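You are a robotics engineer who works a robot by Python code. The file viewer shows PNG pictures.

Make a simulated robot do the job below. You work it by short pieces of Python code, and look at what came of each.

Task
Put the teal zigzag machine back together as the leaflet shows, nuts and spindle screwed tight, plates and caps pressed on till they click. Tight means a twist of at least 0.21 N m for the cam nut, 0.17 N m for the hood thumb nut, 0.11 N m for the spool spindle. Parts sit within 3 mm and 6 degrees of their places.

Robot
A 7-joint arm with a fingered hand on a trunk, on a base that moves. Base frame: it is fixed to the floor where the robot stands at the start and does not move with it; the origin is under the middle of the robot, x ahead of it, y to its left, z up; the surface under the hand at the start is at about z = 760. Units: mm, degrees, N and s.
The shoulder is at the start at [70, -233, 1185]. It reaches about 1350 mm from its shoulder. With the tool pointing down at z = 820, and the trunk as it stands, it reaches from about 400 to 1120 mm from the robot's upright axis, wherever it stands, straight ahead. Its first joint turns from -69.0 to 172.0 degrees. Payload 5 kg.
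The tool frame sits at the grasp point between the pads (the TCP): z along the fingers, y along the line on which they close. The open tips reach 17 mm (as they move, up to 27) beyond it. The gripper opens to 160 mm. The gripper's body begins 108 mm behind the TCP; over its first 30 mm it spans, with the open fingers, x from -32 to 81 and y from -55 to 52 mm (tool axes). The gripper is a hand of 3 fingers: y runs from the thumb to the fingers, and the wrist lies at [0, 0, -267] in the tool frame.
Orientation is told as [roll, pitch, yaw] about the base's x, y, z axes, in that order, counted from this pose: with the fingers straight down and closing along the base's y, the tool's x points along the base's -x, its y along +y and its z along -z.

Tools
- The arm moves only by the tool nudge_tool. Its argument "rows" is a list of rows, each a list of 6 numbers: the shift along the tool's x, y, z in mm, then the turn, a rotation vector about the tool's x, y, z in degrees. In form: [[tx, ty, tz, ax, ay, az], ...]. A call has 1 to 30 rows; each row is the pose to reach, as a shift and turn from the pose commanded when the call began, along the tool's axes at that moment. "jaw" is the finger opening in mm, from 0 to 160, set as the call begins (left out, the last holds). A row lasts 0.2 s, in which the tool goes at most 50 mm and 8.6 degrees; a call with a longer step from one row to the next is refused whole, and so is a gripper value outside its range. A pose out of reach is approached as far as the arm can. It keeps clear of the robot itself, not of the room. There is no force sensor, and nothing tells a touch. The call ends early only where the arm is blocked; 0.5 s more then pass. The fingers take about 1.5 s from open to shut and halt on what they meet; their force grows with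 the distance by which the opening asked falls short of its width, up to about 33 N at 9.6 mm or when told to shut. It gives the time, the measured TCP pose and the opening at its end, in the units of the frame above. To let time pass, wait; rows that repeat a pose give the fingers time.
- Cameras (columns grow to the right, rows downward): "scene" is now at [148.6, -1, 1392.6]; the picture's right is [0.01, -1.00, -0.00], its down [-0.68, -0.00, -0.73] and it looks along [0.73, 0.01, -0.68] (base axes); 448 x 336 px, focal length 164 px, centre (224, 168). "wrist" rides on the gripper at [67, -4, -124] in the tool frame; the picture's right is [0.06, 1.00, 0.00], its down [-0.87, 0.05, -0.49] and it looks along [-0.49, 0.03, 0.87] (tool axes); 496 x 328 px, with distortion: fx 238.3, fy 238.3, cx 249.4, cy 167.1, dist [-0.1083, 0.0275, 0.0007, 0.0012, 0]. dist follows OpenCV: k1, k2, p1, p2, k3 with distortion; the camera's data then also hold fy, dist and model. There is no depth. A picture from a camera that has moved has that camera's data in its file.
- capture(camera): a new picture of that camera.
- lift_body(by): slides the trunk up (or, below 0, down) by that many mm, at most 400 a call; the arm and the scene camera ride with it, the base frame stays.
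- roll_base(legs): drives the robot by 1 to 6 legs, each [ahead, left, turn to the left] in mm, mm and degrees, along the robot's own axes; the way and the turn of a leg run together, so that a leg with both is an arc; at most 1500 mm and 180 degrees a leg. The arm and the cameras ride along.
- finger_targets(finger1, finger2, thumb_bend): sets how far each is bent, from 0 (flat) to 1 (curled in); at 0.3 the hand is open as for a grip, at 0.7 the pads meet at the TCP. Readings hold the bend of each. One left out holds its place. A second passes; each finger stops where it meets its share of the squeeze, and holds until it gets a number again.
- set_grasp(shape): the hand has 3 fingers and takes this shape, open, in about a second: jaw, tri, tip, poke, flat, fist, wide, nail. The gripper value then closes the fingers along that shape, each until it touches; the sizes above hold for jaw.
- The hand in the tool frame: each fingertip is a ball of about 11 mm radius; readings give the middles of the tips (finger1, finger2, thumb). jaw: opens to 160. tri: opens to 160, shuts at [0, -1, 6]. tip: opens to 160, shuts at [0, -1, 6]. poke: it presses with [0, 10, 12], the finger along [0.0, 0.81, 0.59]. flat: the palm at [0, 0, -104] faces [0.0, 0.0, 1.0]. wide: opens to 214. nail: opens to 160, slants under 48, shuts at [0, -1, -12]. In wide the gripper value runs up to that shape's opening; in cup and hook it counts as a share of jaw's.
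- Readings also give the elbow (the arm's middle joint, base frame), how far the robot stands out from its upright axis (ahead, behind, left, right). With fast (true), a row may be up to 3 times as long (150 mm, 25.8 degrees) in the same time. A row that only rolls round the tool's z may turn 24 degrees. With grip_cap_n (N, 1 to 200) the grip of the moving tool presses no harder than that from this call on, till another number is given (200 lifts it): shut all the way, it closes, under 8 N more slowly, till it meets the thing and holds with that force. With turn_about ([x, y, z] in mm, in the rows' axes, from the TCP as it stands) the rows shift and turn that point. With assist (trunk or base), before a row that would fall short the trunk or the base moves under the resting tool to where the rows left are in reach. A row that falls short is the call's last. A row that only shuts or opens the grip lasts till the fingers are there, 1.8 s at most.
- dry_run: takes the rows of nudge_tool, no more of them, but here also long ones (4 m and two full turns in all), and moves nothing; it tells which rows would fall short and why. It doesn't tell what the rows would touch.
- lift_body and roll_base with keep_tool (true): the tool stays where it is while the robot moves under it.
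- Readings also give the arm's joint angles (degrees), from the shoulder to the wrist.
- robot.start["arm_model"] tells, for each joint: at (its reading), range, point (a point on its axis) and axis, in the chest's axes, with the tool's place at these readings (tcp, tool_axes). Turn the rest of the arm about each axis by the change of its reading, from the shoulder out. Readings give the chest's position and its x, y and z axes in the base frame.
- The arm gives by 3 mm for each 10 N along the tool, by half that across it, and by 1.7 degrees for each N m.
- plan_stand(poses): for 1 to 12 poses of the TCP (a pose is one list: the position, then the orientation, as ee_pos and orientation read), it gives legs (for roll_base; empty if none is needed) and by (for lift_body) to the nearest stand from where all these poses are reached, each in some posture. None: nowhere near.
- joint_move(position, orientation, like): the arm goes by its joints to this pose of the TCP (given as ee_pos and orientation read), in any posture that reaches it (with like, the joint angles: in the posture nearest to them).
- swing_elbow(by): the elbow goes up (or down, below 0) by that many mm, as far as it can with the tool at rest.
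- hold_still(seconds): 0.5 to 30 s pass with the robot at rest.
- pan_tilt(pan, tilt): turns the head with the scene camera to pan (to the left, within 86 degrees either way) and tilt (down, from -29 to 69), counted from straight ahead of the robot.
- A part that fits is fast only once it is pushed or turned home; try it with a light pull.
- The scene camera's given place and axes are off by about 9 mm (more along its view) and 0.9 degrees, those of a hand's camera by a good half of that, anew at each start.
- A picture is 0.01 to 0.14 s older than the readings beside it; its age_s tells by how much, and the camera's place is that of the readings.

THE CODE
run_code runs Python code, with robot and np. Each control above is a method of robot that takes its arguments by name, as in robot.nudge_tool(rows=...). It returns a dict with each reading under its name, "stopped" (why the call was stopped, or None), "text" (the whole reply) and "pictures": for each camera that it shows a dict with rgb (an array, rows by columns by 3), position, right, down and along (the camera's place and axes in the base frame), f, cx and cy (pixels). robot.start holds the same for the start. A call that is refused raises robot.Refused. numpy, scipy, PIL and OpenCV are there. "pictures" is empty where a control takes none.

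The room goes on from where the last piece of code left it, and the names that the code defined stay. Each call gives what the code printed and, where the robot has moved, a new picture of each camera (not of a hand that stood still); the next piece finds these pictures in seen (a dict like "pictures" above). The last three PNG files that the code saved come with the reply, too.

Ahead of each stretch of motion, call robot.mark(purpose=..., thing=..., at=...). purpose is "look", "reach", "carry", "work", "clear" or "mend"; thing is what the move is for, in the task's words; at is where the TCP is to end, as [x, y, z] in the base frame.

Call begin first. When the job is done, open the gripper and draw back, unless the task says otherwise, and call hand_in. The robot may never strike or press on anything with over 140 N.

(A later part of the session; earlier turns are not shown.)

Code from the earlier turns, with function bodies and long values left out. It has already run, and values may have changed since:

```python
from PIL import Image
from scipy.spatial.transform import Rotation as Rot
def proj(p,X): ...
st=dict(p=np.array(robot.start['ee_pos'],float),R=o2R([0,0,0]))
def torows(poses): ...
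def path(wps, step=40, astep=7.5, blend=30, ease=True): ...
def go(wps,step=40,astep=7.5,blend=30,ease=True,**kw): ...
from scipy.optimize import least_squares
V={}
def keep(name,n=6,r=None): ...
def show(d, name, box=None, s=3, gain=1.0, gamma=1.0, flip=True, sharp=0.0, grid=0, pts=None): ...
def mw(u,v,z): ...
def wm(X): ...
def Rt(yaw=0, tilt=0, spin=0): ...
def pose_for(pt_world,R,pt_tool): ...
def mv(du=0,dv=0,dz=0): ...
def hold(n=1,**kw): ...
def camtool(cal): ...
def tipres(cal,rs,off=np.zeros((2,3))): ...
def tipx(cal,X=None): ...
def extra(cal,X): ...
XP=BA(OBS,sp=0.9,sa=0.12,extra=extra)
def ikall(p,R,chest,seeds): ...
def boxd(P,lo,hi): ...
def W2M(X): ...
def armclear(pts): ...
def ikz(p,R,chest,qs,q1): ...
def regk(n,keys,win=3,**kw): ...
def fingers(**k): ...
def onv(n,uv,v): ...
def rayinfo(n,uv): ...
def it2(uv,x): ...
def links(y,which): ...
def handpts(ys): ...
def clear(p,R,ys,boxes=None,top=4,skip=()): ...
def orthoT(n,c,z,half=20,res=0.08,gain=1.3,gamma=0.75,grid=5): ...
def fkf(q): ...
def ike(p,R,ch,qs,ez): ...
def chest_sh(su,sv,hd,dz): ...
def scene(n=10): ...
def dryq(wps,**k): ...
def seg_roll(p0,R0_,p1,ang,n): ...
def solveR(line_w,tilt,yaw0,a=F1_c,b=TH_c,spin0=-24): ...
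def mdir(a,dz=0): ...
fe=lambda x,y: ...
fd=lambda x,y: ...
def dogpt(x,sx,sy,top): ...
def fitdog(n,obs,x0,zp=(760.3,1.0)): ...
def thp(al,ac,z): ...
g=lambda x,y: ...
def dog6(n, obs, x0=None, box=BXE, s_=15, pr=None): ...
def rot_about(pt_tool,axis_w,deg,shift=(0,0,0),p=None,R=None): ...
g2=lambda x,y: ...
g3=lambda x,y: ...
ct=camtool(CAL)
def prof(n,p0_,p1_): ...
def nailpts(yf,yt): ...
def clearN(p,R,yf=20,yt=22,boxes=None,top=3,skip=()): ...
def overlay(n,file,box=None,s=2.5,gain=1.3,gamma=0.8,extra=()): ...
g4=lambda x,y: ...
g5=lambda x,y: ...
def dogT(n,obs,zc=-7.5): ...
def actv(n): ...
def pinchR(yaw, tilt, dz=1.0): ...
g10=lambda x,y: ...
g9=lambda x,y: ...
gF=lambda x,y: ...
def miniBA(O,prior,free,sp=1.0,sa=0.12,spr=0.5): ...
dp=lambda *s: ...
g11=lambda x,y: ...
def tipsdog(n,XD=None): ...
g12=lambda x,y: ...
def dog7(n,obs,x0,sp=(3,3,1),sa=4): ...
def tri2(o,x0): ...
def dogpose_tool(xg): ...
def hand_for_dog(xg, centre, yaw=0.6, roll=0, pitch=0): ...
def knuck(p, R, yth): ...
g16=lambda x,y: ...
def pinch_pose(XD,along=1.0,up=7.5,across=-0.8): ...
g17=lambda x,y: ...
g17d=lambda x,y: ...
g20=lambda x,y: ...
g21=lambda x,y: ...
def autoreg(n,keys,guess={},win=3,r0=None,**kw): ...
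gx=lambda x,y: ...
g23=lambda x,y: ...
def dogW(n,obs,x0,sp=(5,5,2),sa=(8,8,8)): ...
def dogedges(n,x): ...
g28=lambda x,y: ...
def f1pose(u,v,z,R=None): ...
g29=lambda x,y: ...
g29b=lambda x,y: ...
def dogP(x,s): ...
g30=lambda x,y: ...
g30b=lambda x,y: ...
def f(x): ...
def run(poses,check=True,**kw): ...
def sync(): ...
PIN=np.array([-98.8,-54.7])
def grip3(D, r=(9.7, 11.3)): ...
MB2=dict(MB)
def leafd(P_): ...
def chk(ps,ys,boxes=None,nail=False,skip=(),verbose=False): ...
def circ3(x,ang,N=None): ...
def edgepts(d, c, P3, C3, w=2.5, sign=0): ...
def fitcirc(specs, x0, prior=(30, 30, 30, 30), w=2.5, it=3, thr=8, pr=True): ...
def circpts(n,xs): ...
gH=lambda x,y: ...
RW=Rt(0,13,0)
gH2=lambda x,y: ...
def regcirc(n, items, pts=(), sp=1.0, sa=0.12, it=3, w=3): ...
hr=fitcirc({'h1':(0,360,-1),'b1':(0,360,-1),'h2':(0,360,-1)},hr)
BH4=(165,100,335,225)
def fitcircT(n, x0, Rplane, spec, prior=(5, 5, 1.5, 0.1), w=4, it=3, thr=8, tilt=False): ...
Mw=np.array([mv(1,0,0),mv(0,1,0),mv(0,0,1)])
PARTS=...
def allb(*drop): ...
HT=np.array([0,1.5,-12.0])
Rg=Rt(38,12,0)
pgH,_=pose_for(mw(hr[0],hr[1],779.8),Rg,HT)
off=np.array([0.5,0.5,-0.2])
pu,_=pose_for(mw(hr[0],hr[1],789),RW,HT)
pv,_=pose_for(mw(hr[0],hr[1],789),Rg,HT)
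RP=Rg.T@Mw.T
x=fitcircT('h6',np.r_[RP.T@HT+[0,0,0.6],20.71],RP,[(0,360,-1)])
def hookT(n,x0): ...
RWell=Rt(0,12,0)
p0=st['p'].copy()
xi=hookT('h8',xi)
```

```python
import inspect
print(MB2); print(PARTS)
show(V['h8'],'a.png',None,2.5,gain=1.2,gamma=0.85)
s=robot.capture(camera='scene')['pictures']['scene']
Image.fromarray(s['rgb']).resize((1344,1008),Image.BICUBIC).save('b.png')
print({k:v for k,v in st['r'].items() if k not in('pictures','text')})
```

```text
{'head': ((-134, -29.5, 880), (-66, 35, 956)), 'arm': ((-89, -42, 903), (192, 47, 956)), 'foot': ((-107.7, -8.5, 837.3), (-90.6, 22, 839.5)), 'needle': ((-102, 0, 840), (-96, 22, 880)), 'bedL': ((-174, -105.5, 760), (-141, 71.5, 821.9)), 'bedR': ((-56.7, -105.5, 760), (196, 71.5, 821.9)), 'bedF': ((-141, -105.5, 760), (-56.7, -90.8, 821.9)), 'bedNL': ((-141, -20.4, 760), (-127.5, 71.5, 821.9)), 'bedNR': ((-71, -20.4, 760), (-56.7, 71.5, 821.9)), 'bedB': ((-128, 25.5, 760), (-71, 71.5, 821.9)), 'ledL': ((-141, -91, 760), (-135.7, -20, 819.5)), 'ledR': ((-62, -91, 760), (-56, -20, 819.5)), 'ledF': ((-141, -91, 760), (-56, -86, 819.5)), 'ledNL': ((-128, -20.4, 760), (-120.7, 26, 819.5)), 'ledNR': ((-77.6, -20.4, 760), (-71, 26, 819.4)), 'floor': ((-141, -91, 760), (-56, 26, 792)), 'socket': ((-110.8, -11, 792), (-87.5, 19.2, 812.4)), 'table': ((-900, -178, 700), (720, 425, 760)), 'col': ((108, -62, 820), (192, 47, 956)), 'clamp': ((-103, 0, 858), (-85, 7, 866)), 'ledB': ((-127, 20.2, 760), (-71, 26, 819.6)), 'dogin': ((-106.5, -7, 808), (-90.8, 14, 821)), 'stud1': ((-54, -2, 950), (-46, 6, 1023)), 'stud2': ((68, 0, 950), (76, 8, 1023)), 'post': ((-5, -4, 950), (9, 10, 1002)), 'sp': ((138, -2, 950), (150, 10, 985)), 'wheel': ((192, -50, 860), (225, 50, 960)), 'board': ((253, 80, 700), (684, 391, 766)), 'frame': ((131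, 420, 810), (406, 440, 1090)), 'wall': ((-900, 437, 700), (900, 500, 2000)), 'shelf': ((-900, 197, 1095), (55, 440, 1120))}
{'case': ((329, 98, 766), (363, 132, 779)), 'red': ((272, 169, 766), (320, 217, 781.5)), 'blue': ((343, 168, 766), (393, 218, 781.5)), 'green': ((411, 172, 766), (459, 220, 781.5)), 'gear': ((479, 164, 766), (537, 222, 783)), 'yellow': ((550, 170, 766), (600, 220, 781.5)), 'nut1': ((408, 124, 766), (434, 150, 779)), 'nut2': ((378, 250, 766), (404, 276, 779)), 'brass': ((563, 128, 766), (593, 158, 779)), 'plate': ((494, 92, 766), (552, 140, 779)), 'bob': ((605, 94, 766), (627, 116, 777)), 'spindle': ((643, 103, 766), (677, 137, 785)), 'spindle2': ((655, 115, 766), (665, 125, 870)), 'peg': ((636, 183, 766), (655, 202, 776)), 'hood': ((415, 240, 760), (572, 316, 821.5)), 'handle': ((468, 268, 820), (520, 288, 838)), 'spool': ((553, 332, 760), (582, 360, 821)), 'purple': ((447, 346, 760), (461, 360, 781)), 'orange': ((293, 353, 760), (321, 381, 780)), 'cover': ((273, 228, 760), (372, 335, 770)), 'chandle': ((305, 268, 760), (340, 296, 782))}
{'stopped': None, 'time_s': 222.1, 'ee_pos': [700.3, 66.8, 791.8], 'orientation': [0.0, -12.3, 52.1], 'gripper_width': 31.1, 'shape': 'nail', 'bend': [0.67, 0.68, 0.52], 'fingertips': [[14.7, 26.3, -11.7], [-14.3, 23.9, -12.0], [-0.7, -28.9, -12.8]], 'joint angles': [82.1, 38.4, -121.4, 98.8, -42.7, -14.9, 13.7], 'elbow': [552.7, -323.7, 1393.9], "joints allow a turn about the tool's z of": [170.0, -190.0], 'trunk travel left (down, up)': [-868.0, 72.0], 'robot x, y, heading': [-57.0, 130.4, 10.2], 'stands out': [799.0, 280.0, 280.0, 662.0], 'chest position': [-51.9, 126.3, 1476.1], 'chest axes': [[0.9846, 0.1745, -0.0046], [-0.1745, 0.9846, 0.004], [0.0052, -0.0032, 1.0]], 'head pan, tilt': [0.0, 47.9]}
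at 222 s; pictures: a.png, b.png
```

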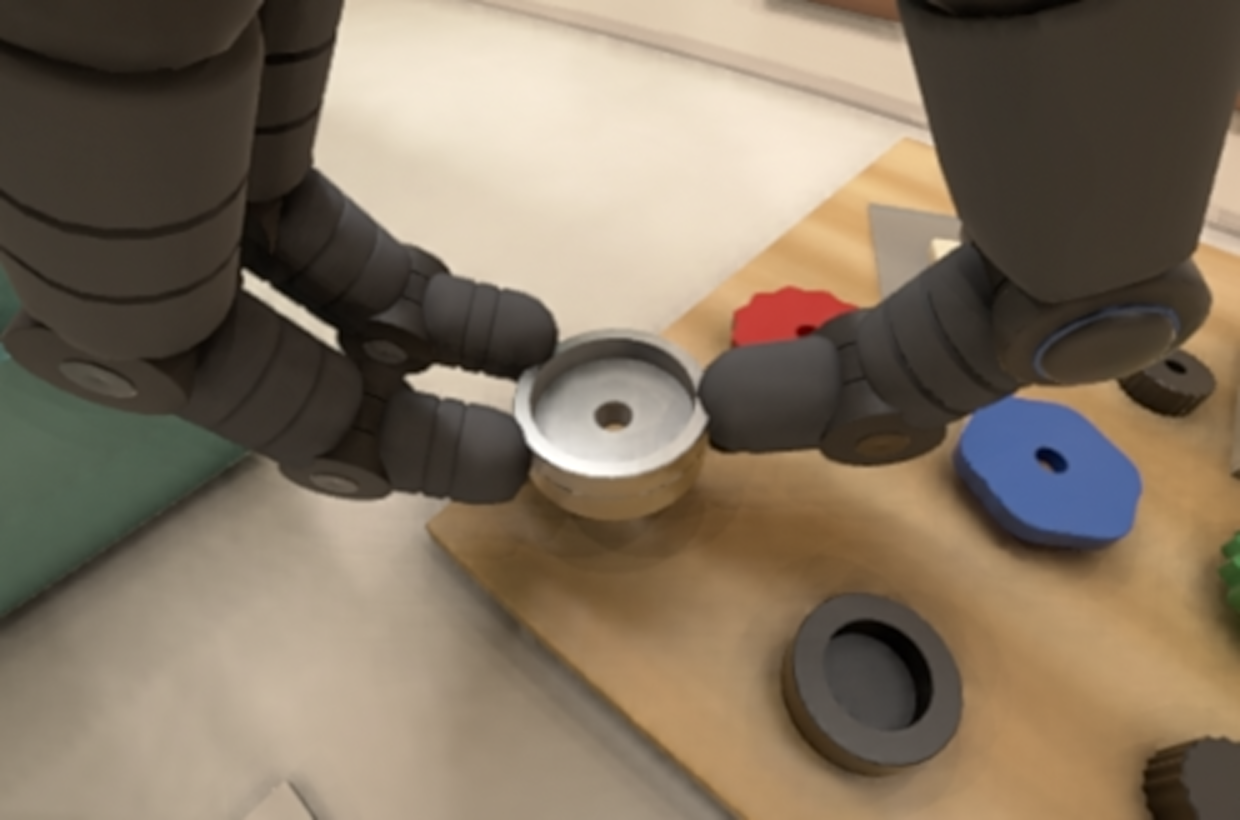

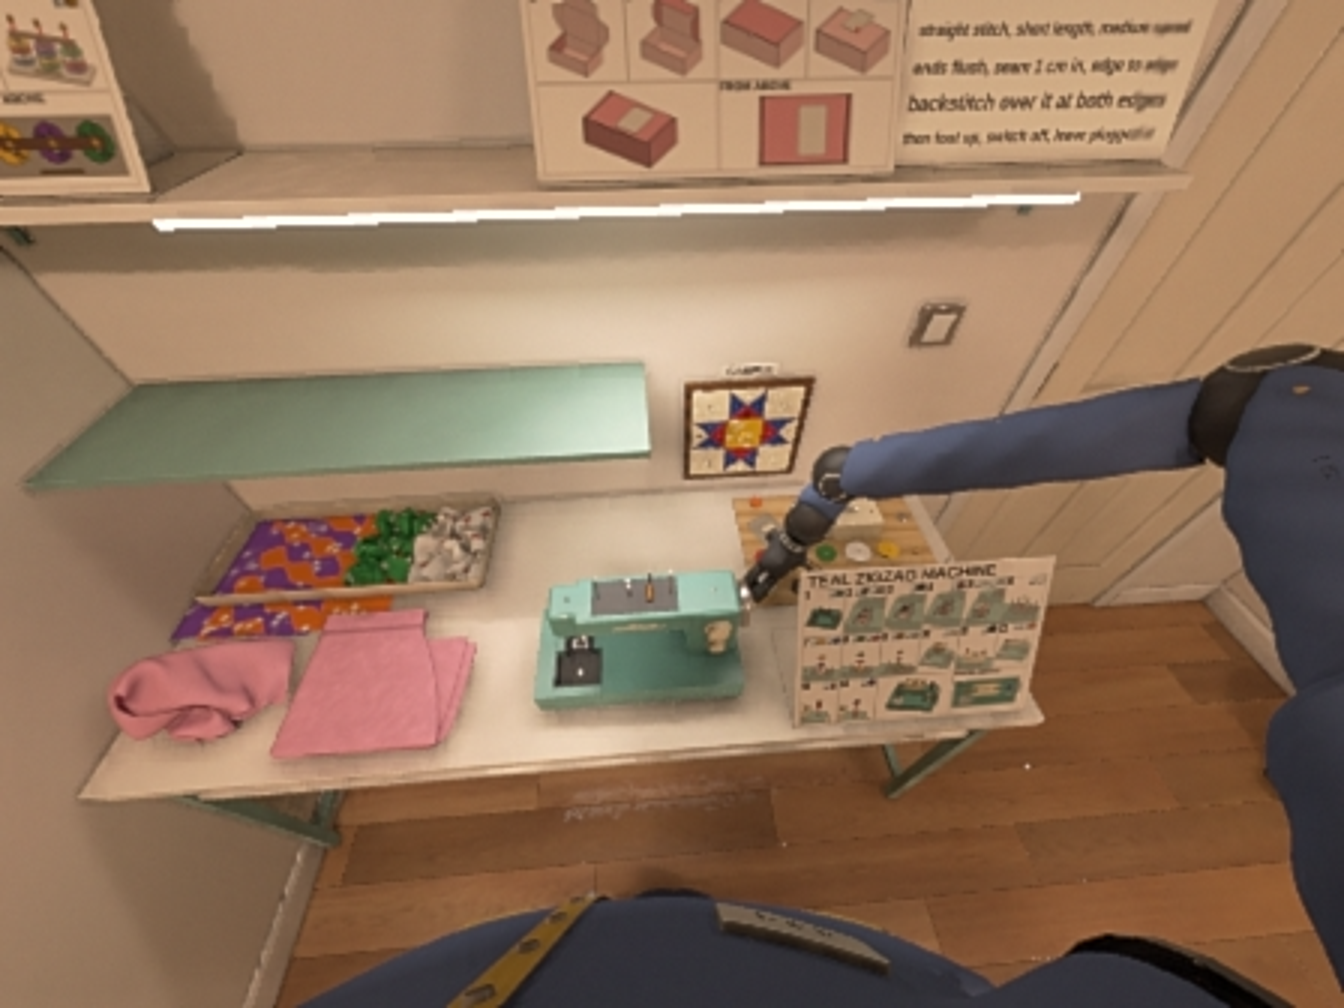

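```python
print(wm(st['p']))
RWell=Rt(0,12,0)
W1=[(mw(268,112,880),Rg),(mw(215,75,1010),Rt(25,12,0)),(mw(185,-90,1015),Rt(10,12,0)),(mw(-40,-120,925),RWell),(mw(-98.8,-78,872),RWell)]
ps=path(W1,step=35)
chk(ps,(26,24,29),boxes=allb('board','table'),nail=True)
for p,R in ps: print(wm(p).round(0),clearN(p,R,26,29,boxes=allb('board','table'),top=2))
print(robot.dry_run(rows=torows(ps[:30]))['text'][:600])
```

```text
[281.91 121.77 792.26]
23 rows [(-13.0, 'wheel', 'f12', 3), (5.7, 'arm', 'f11', 4), (5.7, 'col', 'f11', 4), (19.2, 'leaflet', 'cam', 4), (26.2, 'head', 'f20', 22), (31.9, 'bedR', 'f21', 0), (34.5, 'sp', 'f11', 8)]
[279. 120. 810.] [(1.3, 'wheel', 'f12'), (29.0, 'col', 'f22')]
[274. 116. 843.] [(-4.7, 'wheel', 'f12'), (22.8, 'col', 'f22')]
[268. 112. 875.] [(-11.1, 'wheel', 'f12'), (15.4, 'arm', 'f22')]
[257. 105. 906.] [(-13.0, 'wheel', 'f12'), (7.4, 'arm', 'f22')]
[245.  96. 936.] [(-11.5, 'wheel', 'f11'), (5.7, 'arm', 'f11')]
[233.  88. 966.] [(7.2, 'wheel', 'f10'), (15.0, 'arm', 'f11')]
[221.  78. 994.] [(32.7, 'wheel', 'f10'), (38.8, 'arm', 'f10')]
[ 212.   57. 1009.] [(36.0, 'sp', 'f11'), (48.0, 'wheel', 'f10')]
[ 206.   26. 1011.] [(34.5, 'sp', 'f11'), (50.4, 'wheel', 'f10')]
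[ 200.   -7. 1012.] [(37.2, 'sp', 'f20'), (52.3, 'wheel', 'f10')]
[ 194.  -40. 1013.] [(46.6, 'sp', 'f20'), (53.5, 'wheel', 'th0')]
[ 187.  -72. 1014.] [(56.5, 'wheel', 'th0'), (62.3, 'col', 'th0')]
[ 169.  -90. 1009.] [(58.0, 'col', 'th0'), (59.6, 'wheel', 'th0')]
[140. -96. 997.] [(50.2, 'col', 'th0'), (57.2, 'wheel', 'th0')]
[ 109. -100.  985.] [(43.2, 'col', 'th0'), (55.6, 'arm', 'f20')]
[  78. -104.  972.] [(38.8, 'col', 'th0'), (51.1, 'arm', 'f20')]
[  48. -108.  960.] [(39.7, 'col', 'th1'), (49.0, 'arm', 'f20')]
[  17. -112.  948.] [(49.6, 'arm', 'f20'), (51.5, 'col', 'th1')]
[ -14. -116.  936.] [(52.7, 'arm', 'f20'), (66.1, 'head', 'f21')]
[ -42. -115.  921.] [(50.3, 'arm', 'f20'), (62.8, 'head', 'f20')]
[ -65. -102.  903.] [(37.9, 'arm', 'f20'), (50.4, 'head', 'f20')]
[-87. -87. 883.] [(30.4, 'arm', 'f20'), (34.8, 'head', 'f20')]
[-99. -78. 872.] [(26.2, 'head', 'f20'), (28.8, 'arm', 'th1')]
every row is in reach
fingertips at the last pose, as now bent (base frame): [[389.0, 406.0, 880.0], [418.0, 411.0, 886.0], [417.0, 356.0, 884.0]]
at 222 s; pictures: scene, wrist
```

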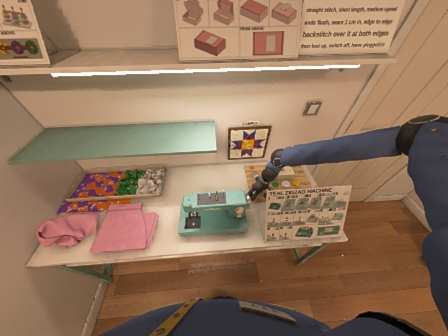

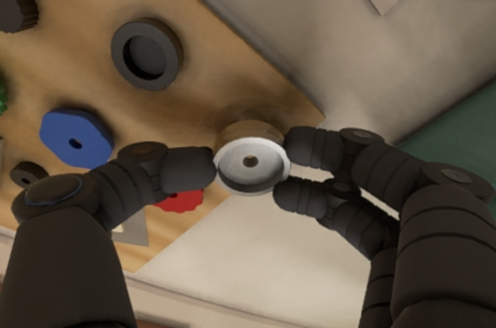

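```python
W1=[(mw(280,146,850),Rt(24,12,0)),(mw(255,135,975),Rt(8,12,0)),(mw(205,55,1015),RWell),(mw(185,-90,1015),RWell),(mw(-40,-120,925),RWell),(mw(-98.8,-78,872),RWell)]
ps=path(W1,step=35)
chk(ps,(26,24,29),boxes=allb('board','table'),nail=True)
for p,R in ps[:12]: print(wm(p).round(0),clearN(p,R,26,29,boxes=allb('board','table'),top=2))
print(robot.dry_run(rows=torows(ps[:30]))['text'][:300])
```

```text
24 rows [(7.2, 'wheel', 'f12', 0), (23.0, 'leaflet', 'th1', 10), (26.2, 'head', 'f20', 23), (28.8, 'arm', 'th1', 23), (34.4, 'sp', 'f10', 9), (35.0, 'red', 'th0', 0), (35.5, 'col', 'f12', 0)]
[281. 129. 809.] [(7.2, 'wheel', 'f12'), (35.0, 'red', 'th0')]
[280. 140. 838.] [(21.3, 'wheel', 'f12'), (38.5, 'col', 'f12')]
[276. 144. 870.] [(30.3, 'wheel', 'f12'), (40.3, 'arm', 'f12')]
[269. 141. 903.] [(32.1, 'wheel', 'f12'), (37.8, 'arm', 'f12')]
[263. 138. 935.] [(40.6, 'wheel', 'f12'), (45.6, 'arm', 'f12')]
[255. 132. 966.] [(48.7, 'wheel', 'f11'), (54.7, 'arm', 'f11')]
[242. 114. 985.] [(45.8, 'wheel', 'f10'), (51.4, 'arm', 'f11')]
[226.  88. 999.] [(41.0, 'wheel', 'f10'), (46.5, 'arm', 'f10')]
[ 211.   61. 1010.] [(41.5, 'sp', 'f11'), (49.3, 'wheel', 'f10')]
[ 202.   30. 1015.] [(34.4, 'sp', 'f10'), (55.2, 'wheel', 'th0')]
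[ 197.   -3. 1015.] [(37.0, 'sp', 'f10'), (55.0, 'wheel', 'th0')]
[ 192.  -36. 1015.] [(42.7, 'sp', 'f20'), (55.0, 'wheel', 'th0')]
every row is in reach
fingertips at the last pose, as now bent (base frame): [[389.0, 406.0, 880.0], [418.0, 411.0, 886.0], [417.0, 356.0, 884.0]]
at 222 s; pictures: scene, wrist
```

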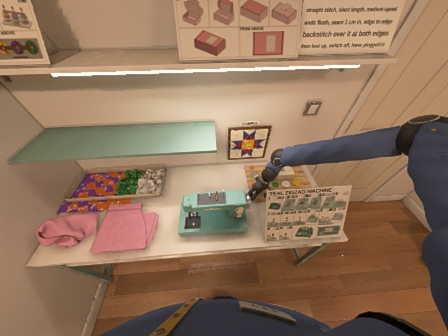

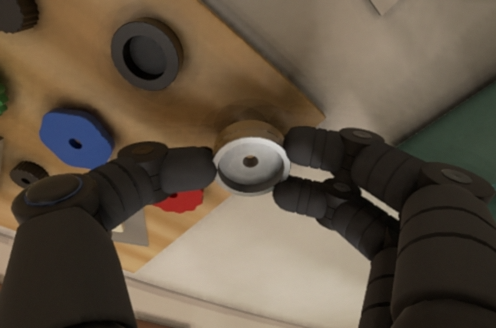

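```python
robot.mark(purpose='carry',thing='hook',at=list(mw(-98.8,-54.7,820)))
PS=ps
run(PS[:2])
keep('h9')
xi=hookT('h9',RP.T@np.array([-1,1,-12.2]))
show(V['h9'],'a.png',(170,90,340,230),6,gain=1.2,gamma=0.85)
show(V['h8'],'b.png',(170,90,340,230),6,gain=1.2,gamma=0.85)
print(st['r']['fingertips'])
```

```text
t=223.0 pos=[716.8, 72.6, 839.4] ori=[0.1, -12.2, 41.2] w=31.1 stop=None err [-0.48  1.01  0.91] [ 0.21 -0.09  0.08]
h9 circle [ 0.43 -3.3  13.19 20.73] n [0, 18] rms 0.15 tool [  0.06   1.69 -13.5 ]
h9 circle [ 0.55 -1.76 12.55 17.43] n [31] rms 0.15 tool [ -0.92   0.66 -12.63]
h9 circle [ 0.67 -2.34  5.81  4.2 ] n [78] rms 0.25 tool [ 0.99  0.91 -6.15]
   tip radial 9.0 above rim -4.2
   tip radial 6.0 above rim 2.2
   tip radial 8.8 above rim 0.1
[[14.7, 26.3, -11.7], [-14.3, 23.9, -12.0], [-0.7, -28.9, -12.8]]
at 223 s; pictures: scene, wrist, a.png, b.png
```

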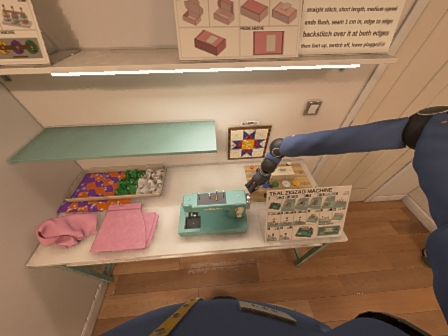

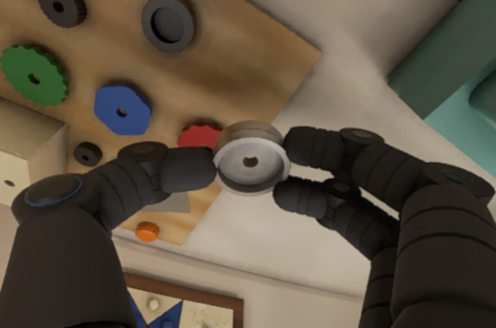

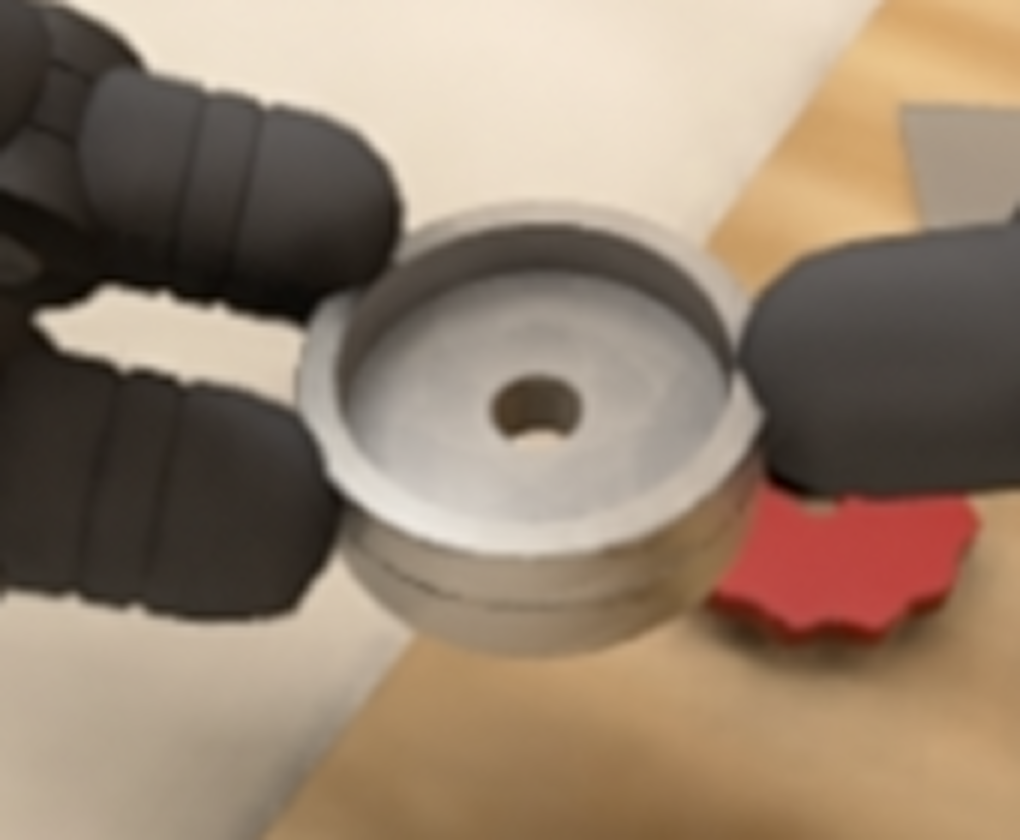

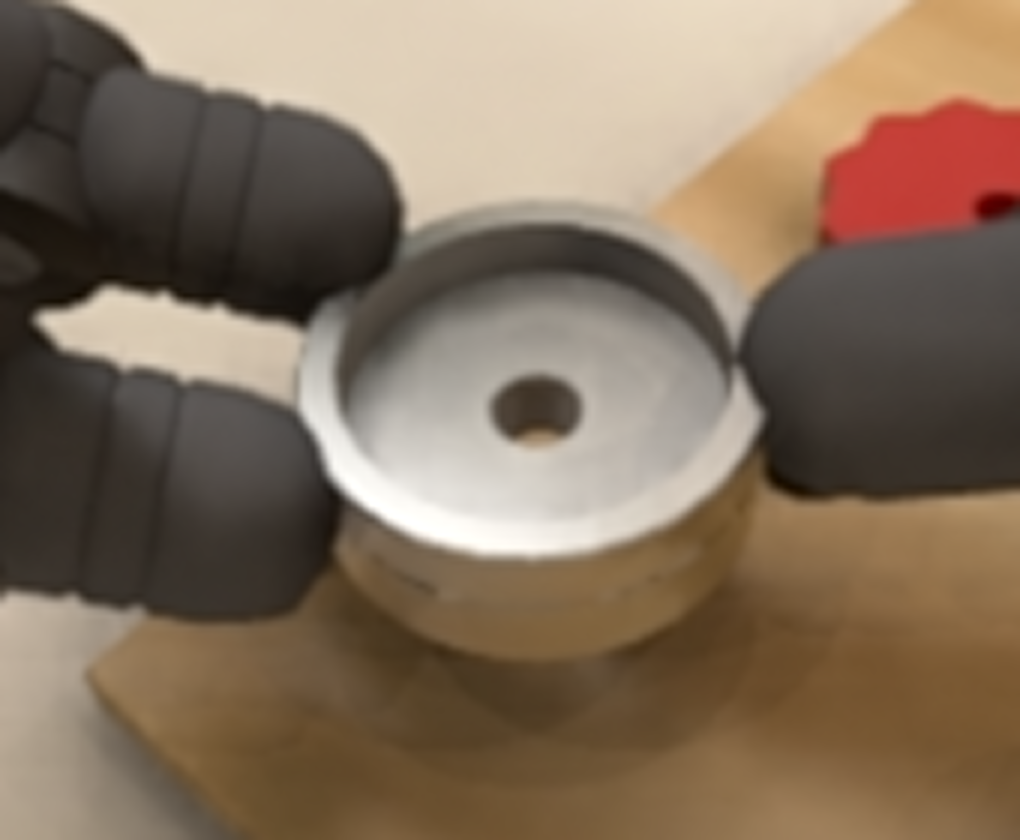

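```python
run(PS[2:])
keep('h10')
print(st['r']['fingertips'],st['r']['joint angles'],st['r']['elbow'])
overlay('h10','a.png')
show(V['h10'],'b.png',(170,90,340,230),6,gain=1.2,gamma=0.85)
```

```text
t=227.9 pos=[411.7, 385.8, 871.6] ori=[-0.1, -11.9, 14.3] w=30.5 stop=None err [-0.75  1.   -0.4 ] [-0.12  0.07 -0.02]
[[14.7, 26.3, -11.7], [-15.3, 23.9, -11.2], [-0.7, -28.9, -12.8]] [85.9, -3.7, -119.6, 111.6, -68.2, -25.6, 110.3] [585.1, 77.9, 1417.6]
at 228 s; pictures: scene, wrist, a.png, b.png
```

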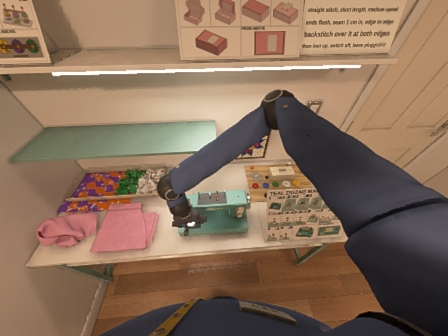

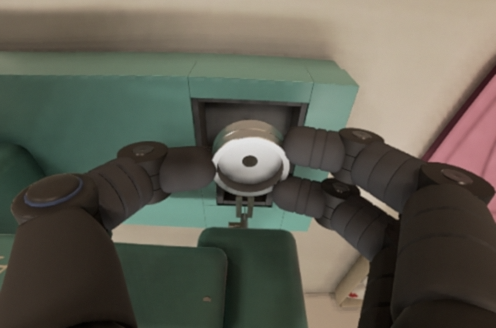

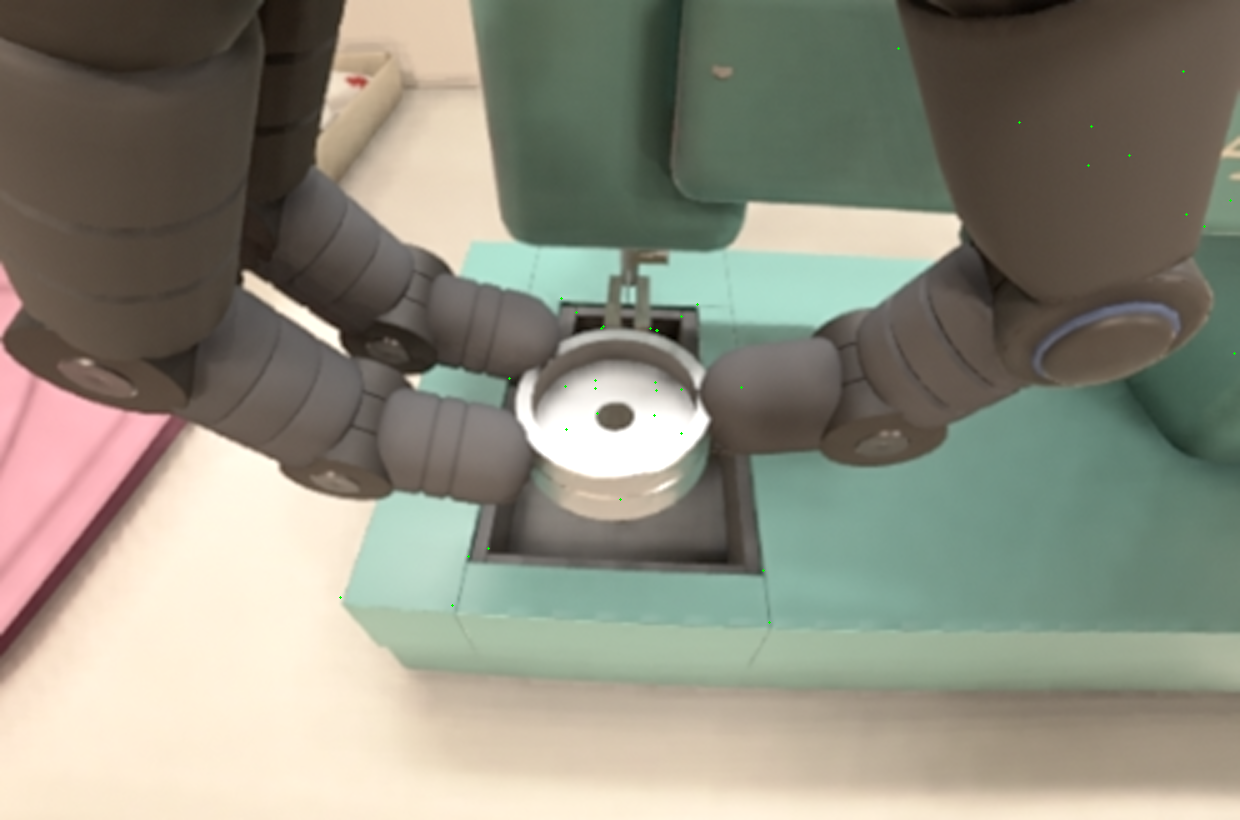

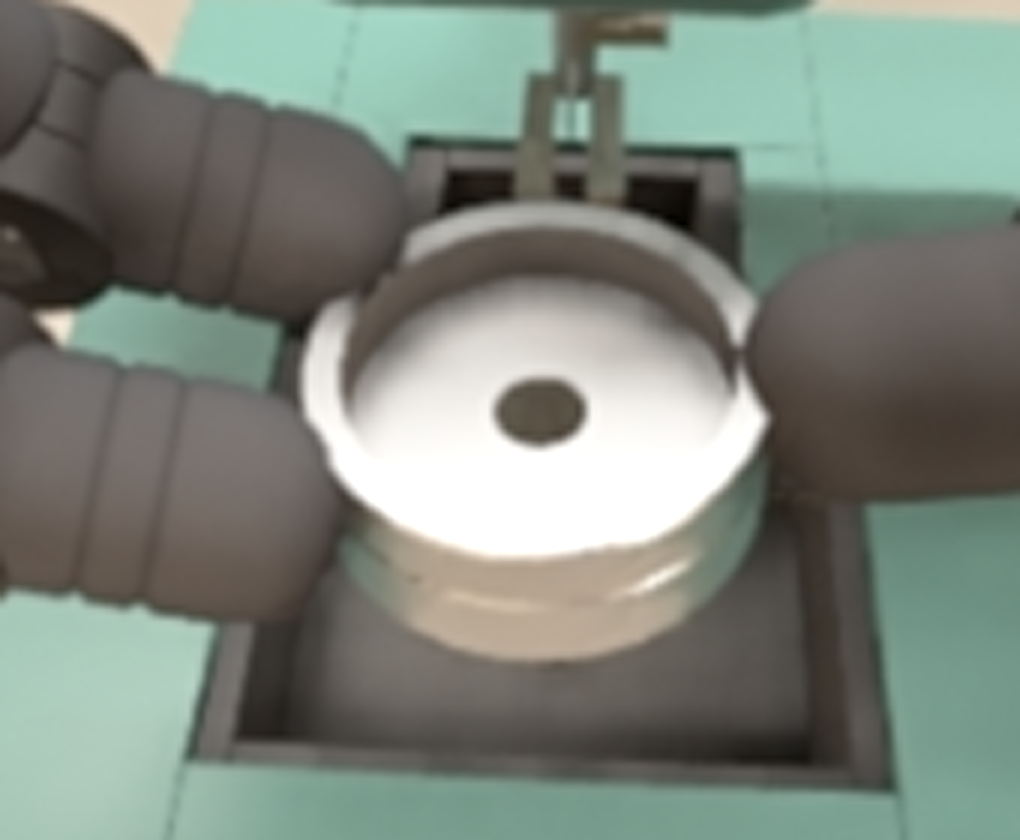

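```python
regk('h10',['wFL','wFR','nBL','nBR','seamR','seamL','bedFL'])
print('act',wm(actv('h10')[0]).round(2),'cmd',wm(st['p']).round(2),Rot.from_matrix(actv('h10')[1]@st['R'].T).as_rotvec(degrees=True).round(2))
print([k for k in V if k.startswith('h')])
def fitbody(n,c0,R0_,circs,w=2.5,it=3,thr=6,cam=None,pp=(5,5,5),pa=10,pr=True):
    # body of revolution; circs: (r,h,a0,a1,sign); c0 centre, R0_ axes (cols e1,e2,up), in cam's frame (default tool frame)
    d=V[n];cam=cam or ct;x=np.zeros(5)
    def P(y,r,h,ang):
        R=R0_@Rot.from_rotvec([y[3],y[4],0],degrees=True).as_matrix();a=np.radians(ang)
        return c0+R0_@y[:3]+(R@np.array([r*np.cos(a),r*np.sin(a),h+0*a])).T
    for k in range(it):
        D=[]
        for r,h,a0,a1,sg in circs:
            ang=np.arange(a0,a1,4. if r>8 else 10.);e,nn,m=edgepts(d,cam,P(x,r,h,ang),P(x,0,h,np.zeros(1))[0],w if k==0 else 1.5,sg);ok=m>thr;D.append((r,h,ang[ok],e[ok],nn[ok]))
        s=least_squares(lambda y:np.r_[np.concatenate([((proj(cam,P(y,r,h,a))-e)*nn).sum(1)/0.3 for r,h,a,e,nn in D if len(a)]),y[:3]/np.array(pp),y[3:]/pa],x,loss='soft_l1');x=s.x
    R=R0_@Rot.from_rotvec([x[3],x[4],0],degrees=True).as_matrix();c=c0+R0_@x[:3]
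    if pr: print(n,'d',x.round(2),'n',[len(q[2]) for q in D],'res',[round(float(np.mean(((proj(cam,P(x,r,h,a))-e)*nn).sum(1))),2) if len(a) else None for r,h,a,e,nn in D],'c',c.round(2),'axis',R[:,2].round(3))
    pts=np.vstack([proj(cam,P(x,r,h,np.arange(a0,a1,6.))) for r,h,a0,a1,sg in circs])
    return c,R,pts
print(RP.round(2))
```

```text
h10 dv [ 1.25  0.63  0.68  0.06 -0.04 -0.1 ] res [-1.5 -0.3  0.1 -0.3 -1.6  4.3 -0.  -0.5  0.   0.7  0.9  0.3  0.2 -0.1]
act [-99.35 -78.06 871.59] cmd [-98.8 -78.  872. ] [-0.11  0.19 -0.15]
['h1', 'h2', 'h3', 'h4', 'h5', 'h6', 'h7', 'h8', 'h9', 'h10']
[[ 0.6  -0.77 -0.21]
 [-0.79 -0.62  0.  ]
 [-0.13  0.16 -0.98]]
at 228 s; pictures: none, as the robot has not moved
```

```python
RPw=RWell.T@Mw.T
print(RPw.round(2))
HC=[(20.71,0,55,115,0),(17.5,0,35,125,1),(17.5,-6.7,35,140,-1),(4.15,-6.7,0,360,1),(20.71,0,225,325,-1),(20.71,-15,235,320,0)]
for n in ['h7','h9','h10']:
    c_,R_,pts=fitbody(n,np.array([-1,1,-12.4]),RPw,HC)
    print(' axis in machine at RWell',(Mw@RWell@R_[:,2]).round(3))
    show(V[n],n+'.png',(190,105,310,215),8,gain=1.0,gamma=0.9,pts=pts)
```

```text
[[-0.   -0.98 -0.21]
 [-1.    0.    0.  ]
 [-0.    0.21 -0.98]]
h7 d [ 0.99 -2.29  2.95 -1.2  -0.38] n [14, 23, 24, 36, 25, 22] res [0.02, 0.07, -0.13, -0.06, 0.1, -0.07] c [  0.62   0.01 -15.76] axis [-0.23  0.01 -0.97]
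 axis in machine at RWell [-0.01  0.02  1.  ]
h9 d [-0.14 -2.68  2.7  -0.67 -2.73] n [15, 23, 27, 31, 25, 22] res [-0.07, 0.12, -0.1, 0.09, 0.09, -0.09] c [  1.06   1.14 -15.6 ] axis [-0.22  0.05 -0.97]
 axis in machine at RWell [-0.05  0.01  1.  ]
h10 d [ 0.3  -2.67  2.42 -0.96 -1.91] n [15, 23, 25, 36, 25, 22] res [-0.34, 0.07, 0.16, 0.06, 0.03, -0.04] c [  1.11   0.7  -15.32] axis [-0.22  0.03 -0.97]
 axis in machine at RWell [-0.03  0.02  1.  ]
at 228 s; pictures: h7.png, h9.png, h10.png
```

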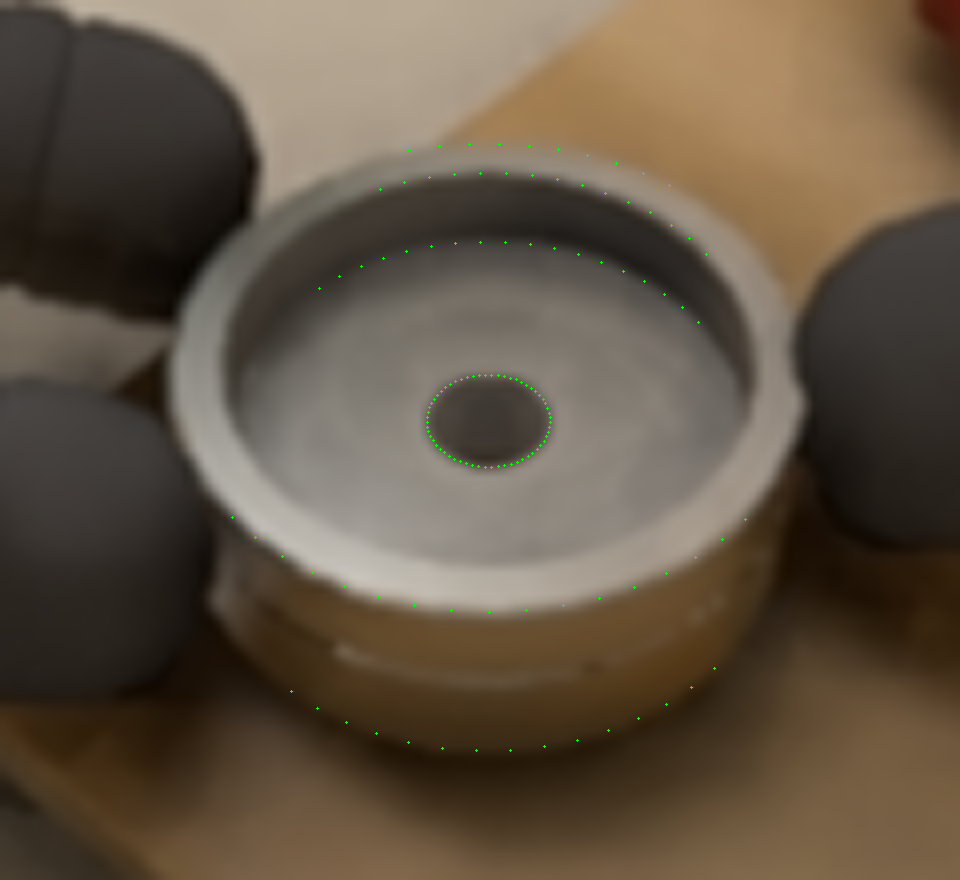

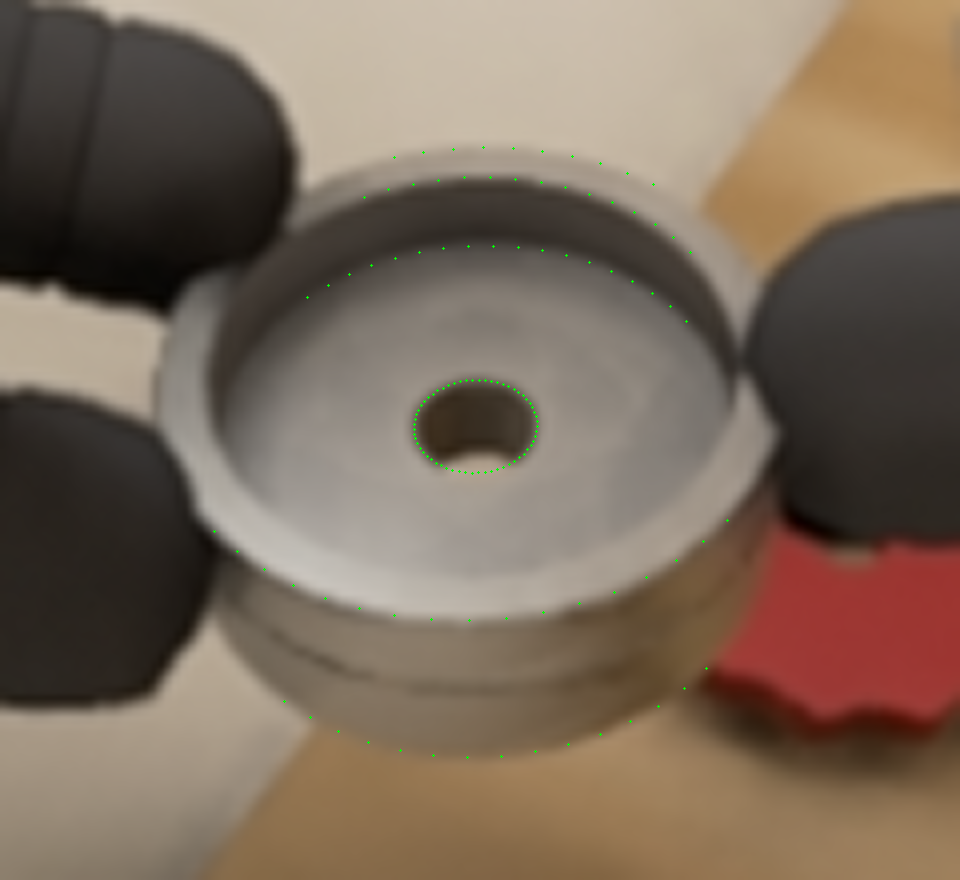

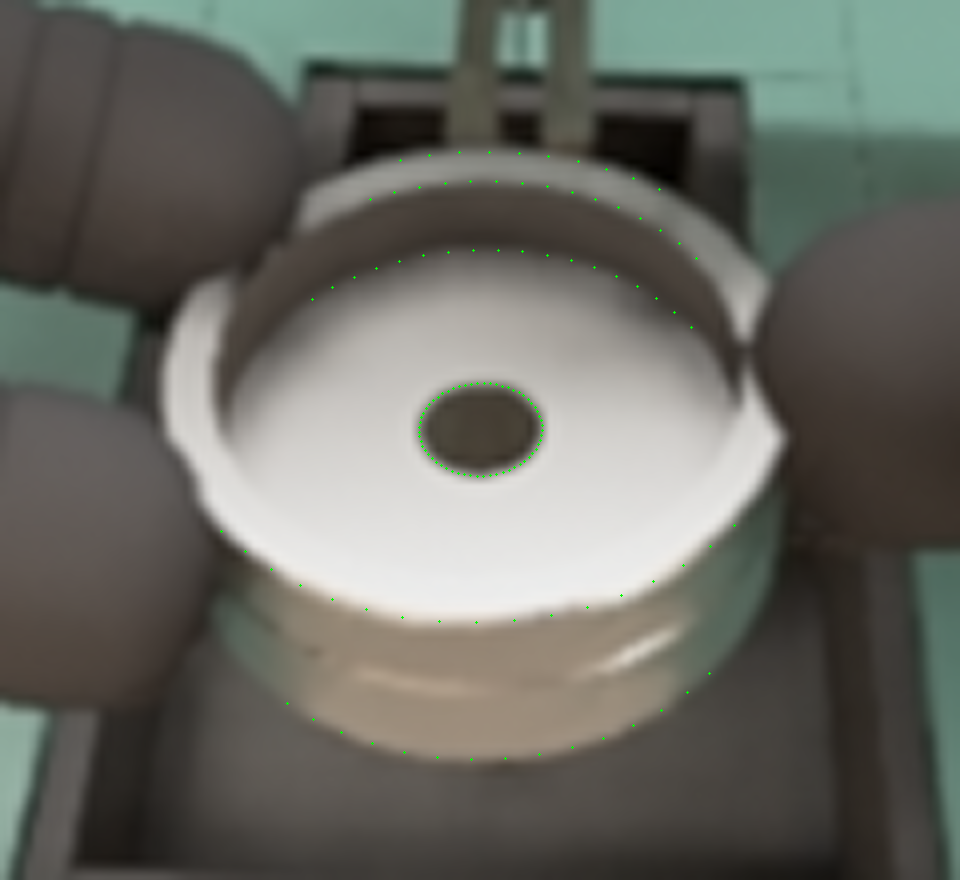

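```python
HCt,HRt=c_,R_
Rh=Rot.from_rotvec(mv(0,1.2,0),degrees=True).as_matrix()@Rt(0,12.7,0)
print('axis',(Mw@Rh@HRt[:,2]).round(3))
cm=HCt-11*HRt[:,2]
def hookpose(z,R,off=(0,0,0)):
    o=Mw@R@cm
    return mw(PIN[0]-o[0]+off[0],PIN[1]-o[1]+off[1],z+off[2])
print(PIN, wm(XP['pin']))
for z in (835,825,822,820,819,818):
    p=hookpose(z,Rh);print(wm(p).round(1),clearN(p,Rh,25.5,29,boxes=MB2,top=5))
for y in (28,31):
    p=hookpose(820,Rh);print(y,clearN(p,Rh,y+0.5,y+4,boxes=MB2,top=5))
```

```text
axis [-0.01  0.    1.  ]
[-98.8 -54.7] [-98.7  -54.75 799.03]
[-98.5 -50.2 835. ] [(1.8, 'arm', 'palm'), (14.3, 'head', 'palm'), (15.0, 'bedR', 'th0'), (15.9, 'ledR', 'th0'), (16.3, 'bedL', 'f10')]
[-98.5 -50.2 825. ] [(1.8, 'arm', 'palm'), (5.3, 'bedR', 'th0'), (6.3, 'ledR', 'th0'), (6.8, 'bedL', 'f10'), (7.5, 'ledL', 'f10')]
[-98.5 -50.2 822. ] [(1.8, 'arm', 'palm'), (2.4, 'bedR', 'th0'), (3.4, 'ledR', 'th0'), (3.9, 'bedL', 'f10'), (4.6, 'ledL', 'f10')]
[-98.5 -50.2 820. ] [(0.5, 'bedR', 'th0'), (1.4, 'ledR', 'th0'), (1.8, 'arm', 'palm'), (2.0, 'bedL', 'f10'), (2.7, 'ledL', 'f10')]
[-98.5 -50.2 819. ] [(-0.5, 'bedR', 'th0'), (0.4, 'ledR', 'th0'), (1.1, 'bedL', 'f10'), (1.7, 'ledL', 'f10'), (1.8, 'arm', 'palm')]
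[-98.5 -50.2 818. ] [(-1.4, 'bedR', 'th0'), (-0.5, 'ledR', 'th0'), (0.2, 'bedL', 'f10'), (0.8, 'ledL', 'f10'), (1.8, 'arm', 'palm')]
28 [(-0.2, 'bedR', 'th0'), (0.6, 'ledR', 'th0'), (1.3, 'bedL', 'f10'), (1.8, 'arm', 'palm'), (1.9, 'ledL', 'f10')]
31 [(-1.2, 'bedR', 'th0'), (-0.2, 'ledR', 'th0'), (0.3, 'bedL', 'f10'), (1.1, 'ledL', 'f10'), (1.8, 'arm', 'palm')]
at 228 s; pictures: none, as the robot has not moved
```

```python
Rh=Rot.from_rotvec(mv(0,0.5,0),degrees=True).as_matrix()@Rt(0,14.5,0)
print('axis',(Mw@Rh@HRt[:,2]).round(3))
p=hookpose(824,Rh,(0.5,0,0.4));print(wm(p).round(1),clearN(p,Rh,25.5,29,boxes=MB2,top=5))
ps=path([(p+mv(0,-7,20),Rh),(p,Rh)],step=16,blend=8)
chk(ps,(25.5,24,29),boxes=MB2,nail=True)
run(ps)
hold(2,grip_cap_n=7)
keep('h11');print(st['r']['fingertips'])
overlay('h11','a.png')
c_,R_,pts=fitbody('h11',HCt,HRt,HC)
show(V['h11'],'b.png',(190,105,310,215),8,gain=1.0,gamma=0.9,pts=pts)
```

```text
axis [-0.03 -0.03  1.  ]
[-98.  -50.1 824.4] [(5.0, 'bedR', 'th0'), (5.3, 'arm', 'palm'), (5.3, 'bedL', 'f10'), (5.9, 'ledR', 'th0'), (6.1, 'ledL', 'f10')]
5 rows [(5.0, 'bedR', 'th0', 4), (5.3, 'arm', 'palm', 4), (5.3, 'bedL', 'f10', 4), (5.9, 'ledR', 'th0', 4), (6.1, 'ledL', 'f10', 4), (12.4, 'ledF', 'f10', 4), (13.9, 'head', 'f20', 2)]
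t=229.2 pos=[439.0, 391.9, 823.6] ori=[0.3, -14.4, 14.2] w=30.5 stop=None err [-0.7   0.98 -0.8 ] [-0.23  0.05 -0.02]
t=229.9 pos=[438.9, 391.8, 823.9] ori=[0.3, -14.5, 14.2] w=31.0 stop=None err [-0.8   0.88 -0.5 ] [-0.2  -0.05 -0.02]
[[14.8, 25.9, -13.3], [-15.3, 23.9, -11.2], [0.2, -30.0, -11.8]]
h11 d [ 0.33  0.33 -0.75  0.58  1.59] n [15, 12, 0, 36, 25, 11] res [0.04, 0.17, None, 0.01, 0.03, -0.11] c [  0.96   0.34 -14.53] axis [-0.21  0.01 -0.98]
at 230 s; pictures: scene, wrist, a.png, b.png
```

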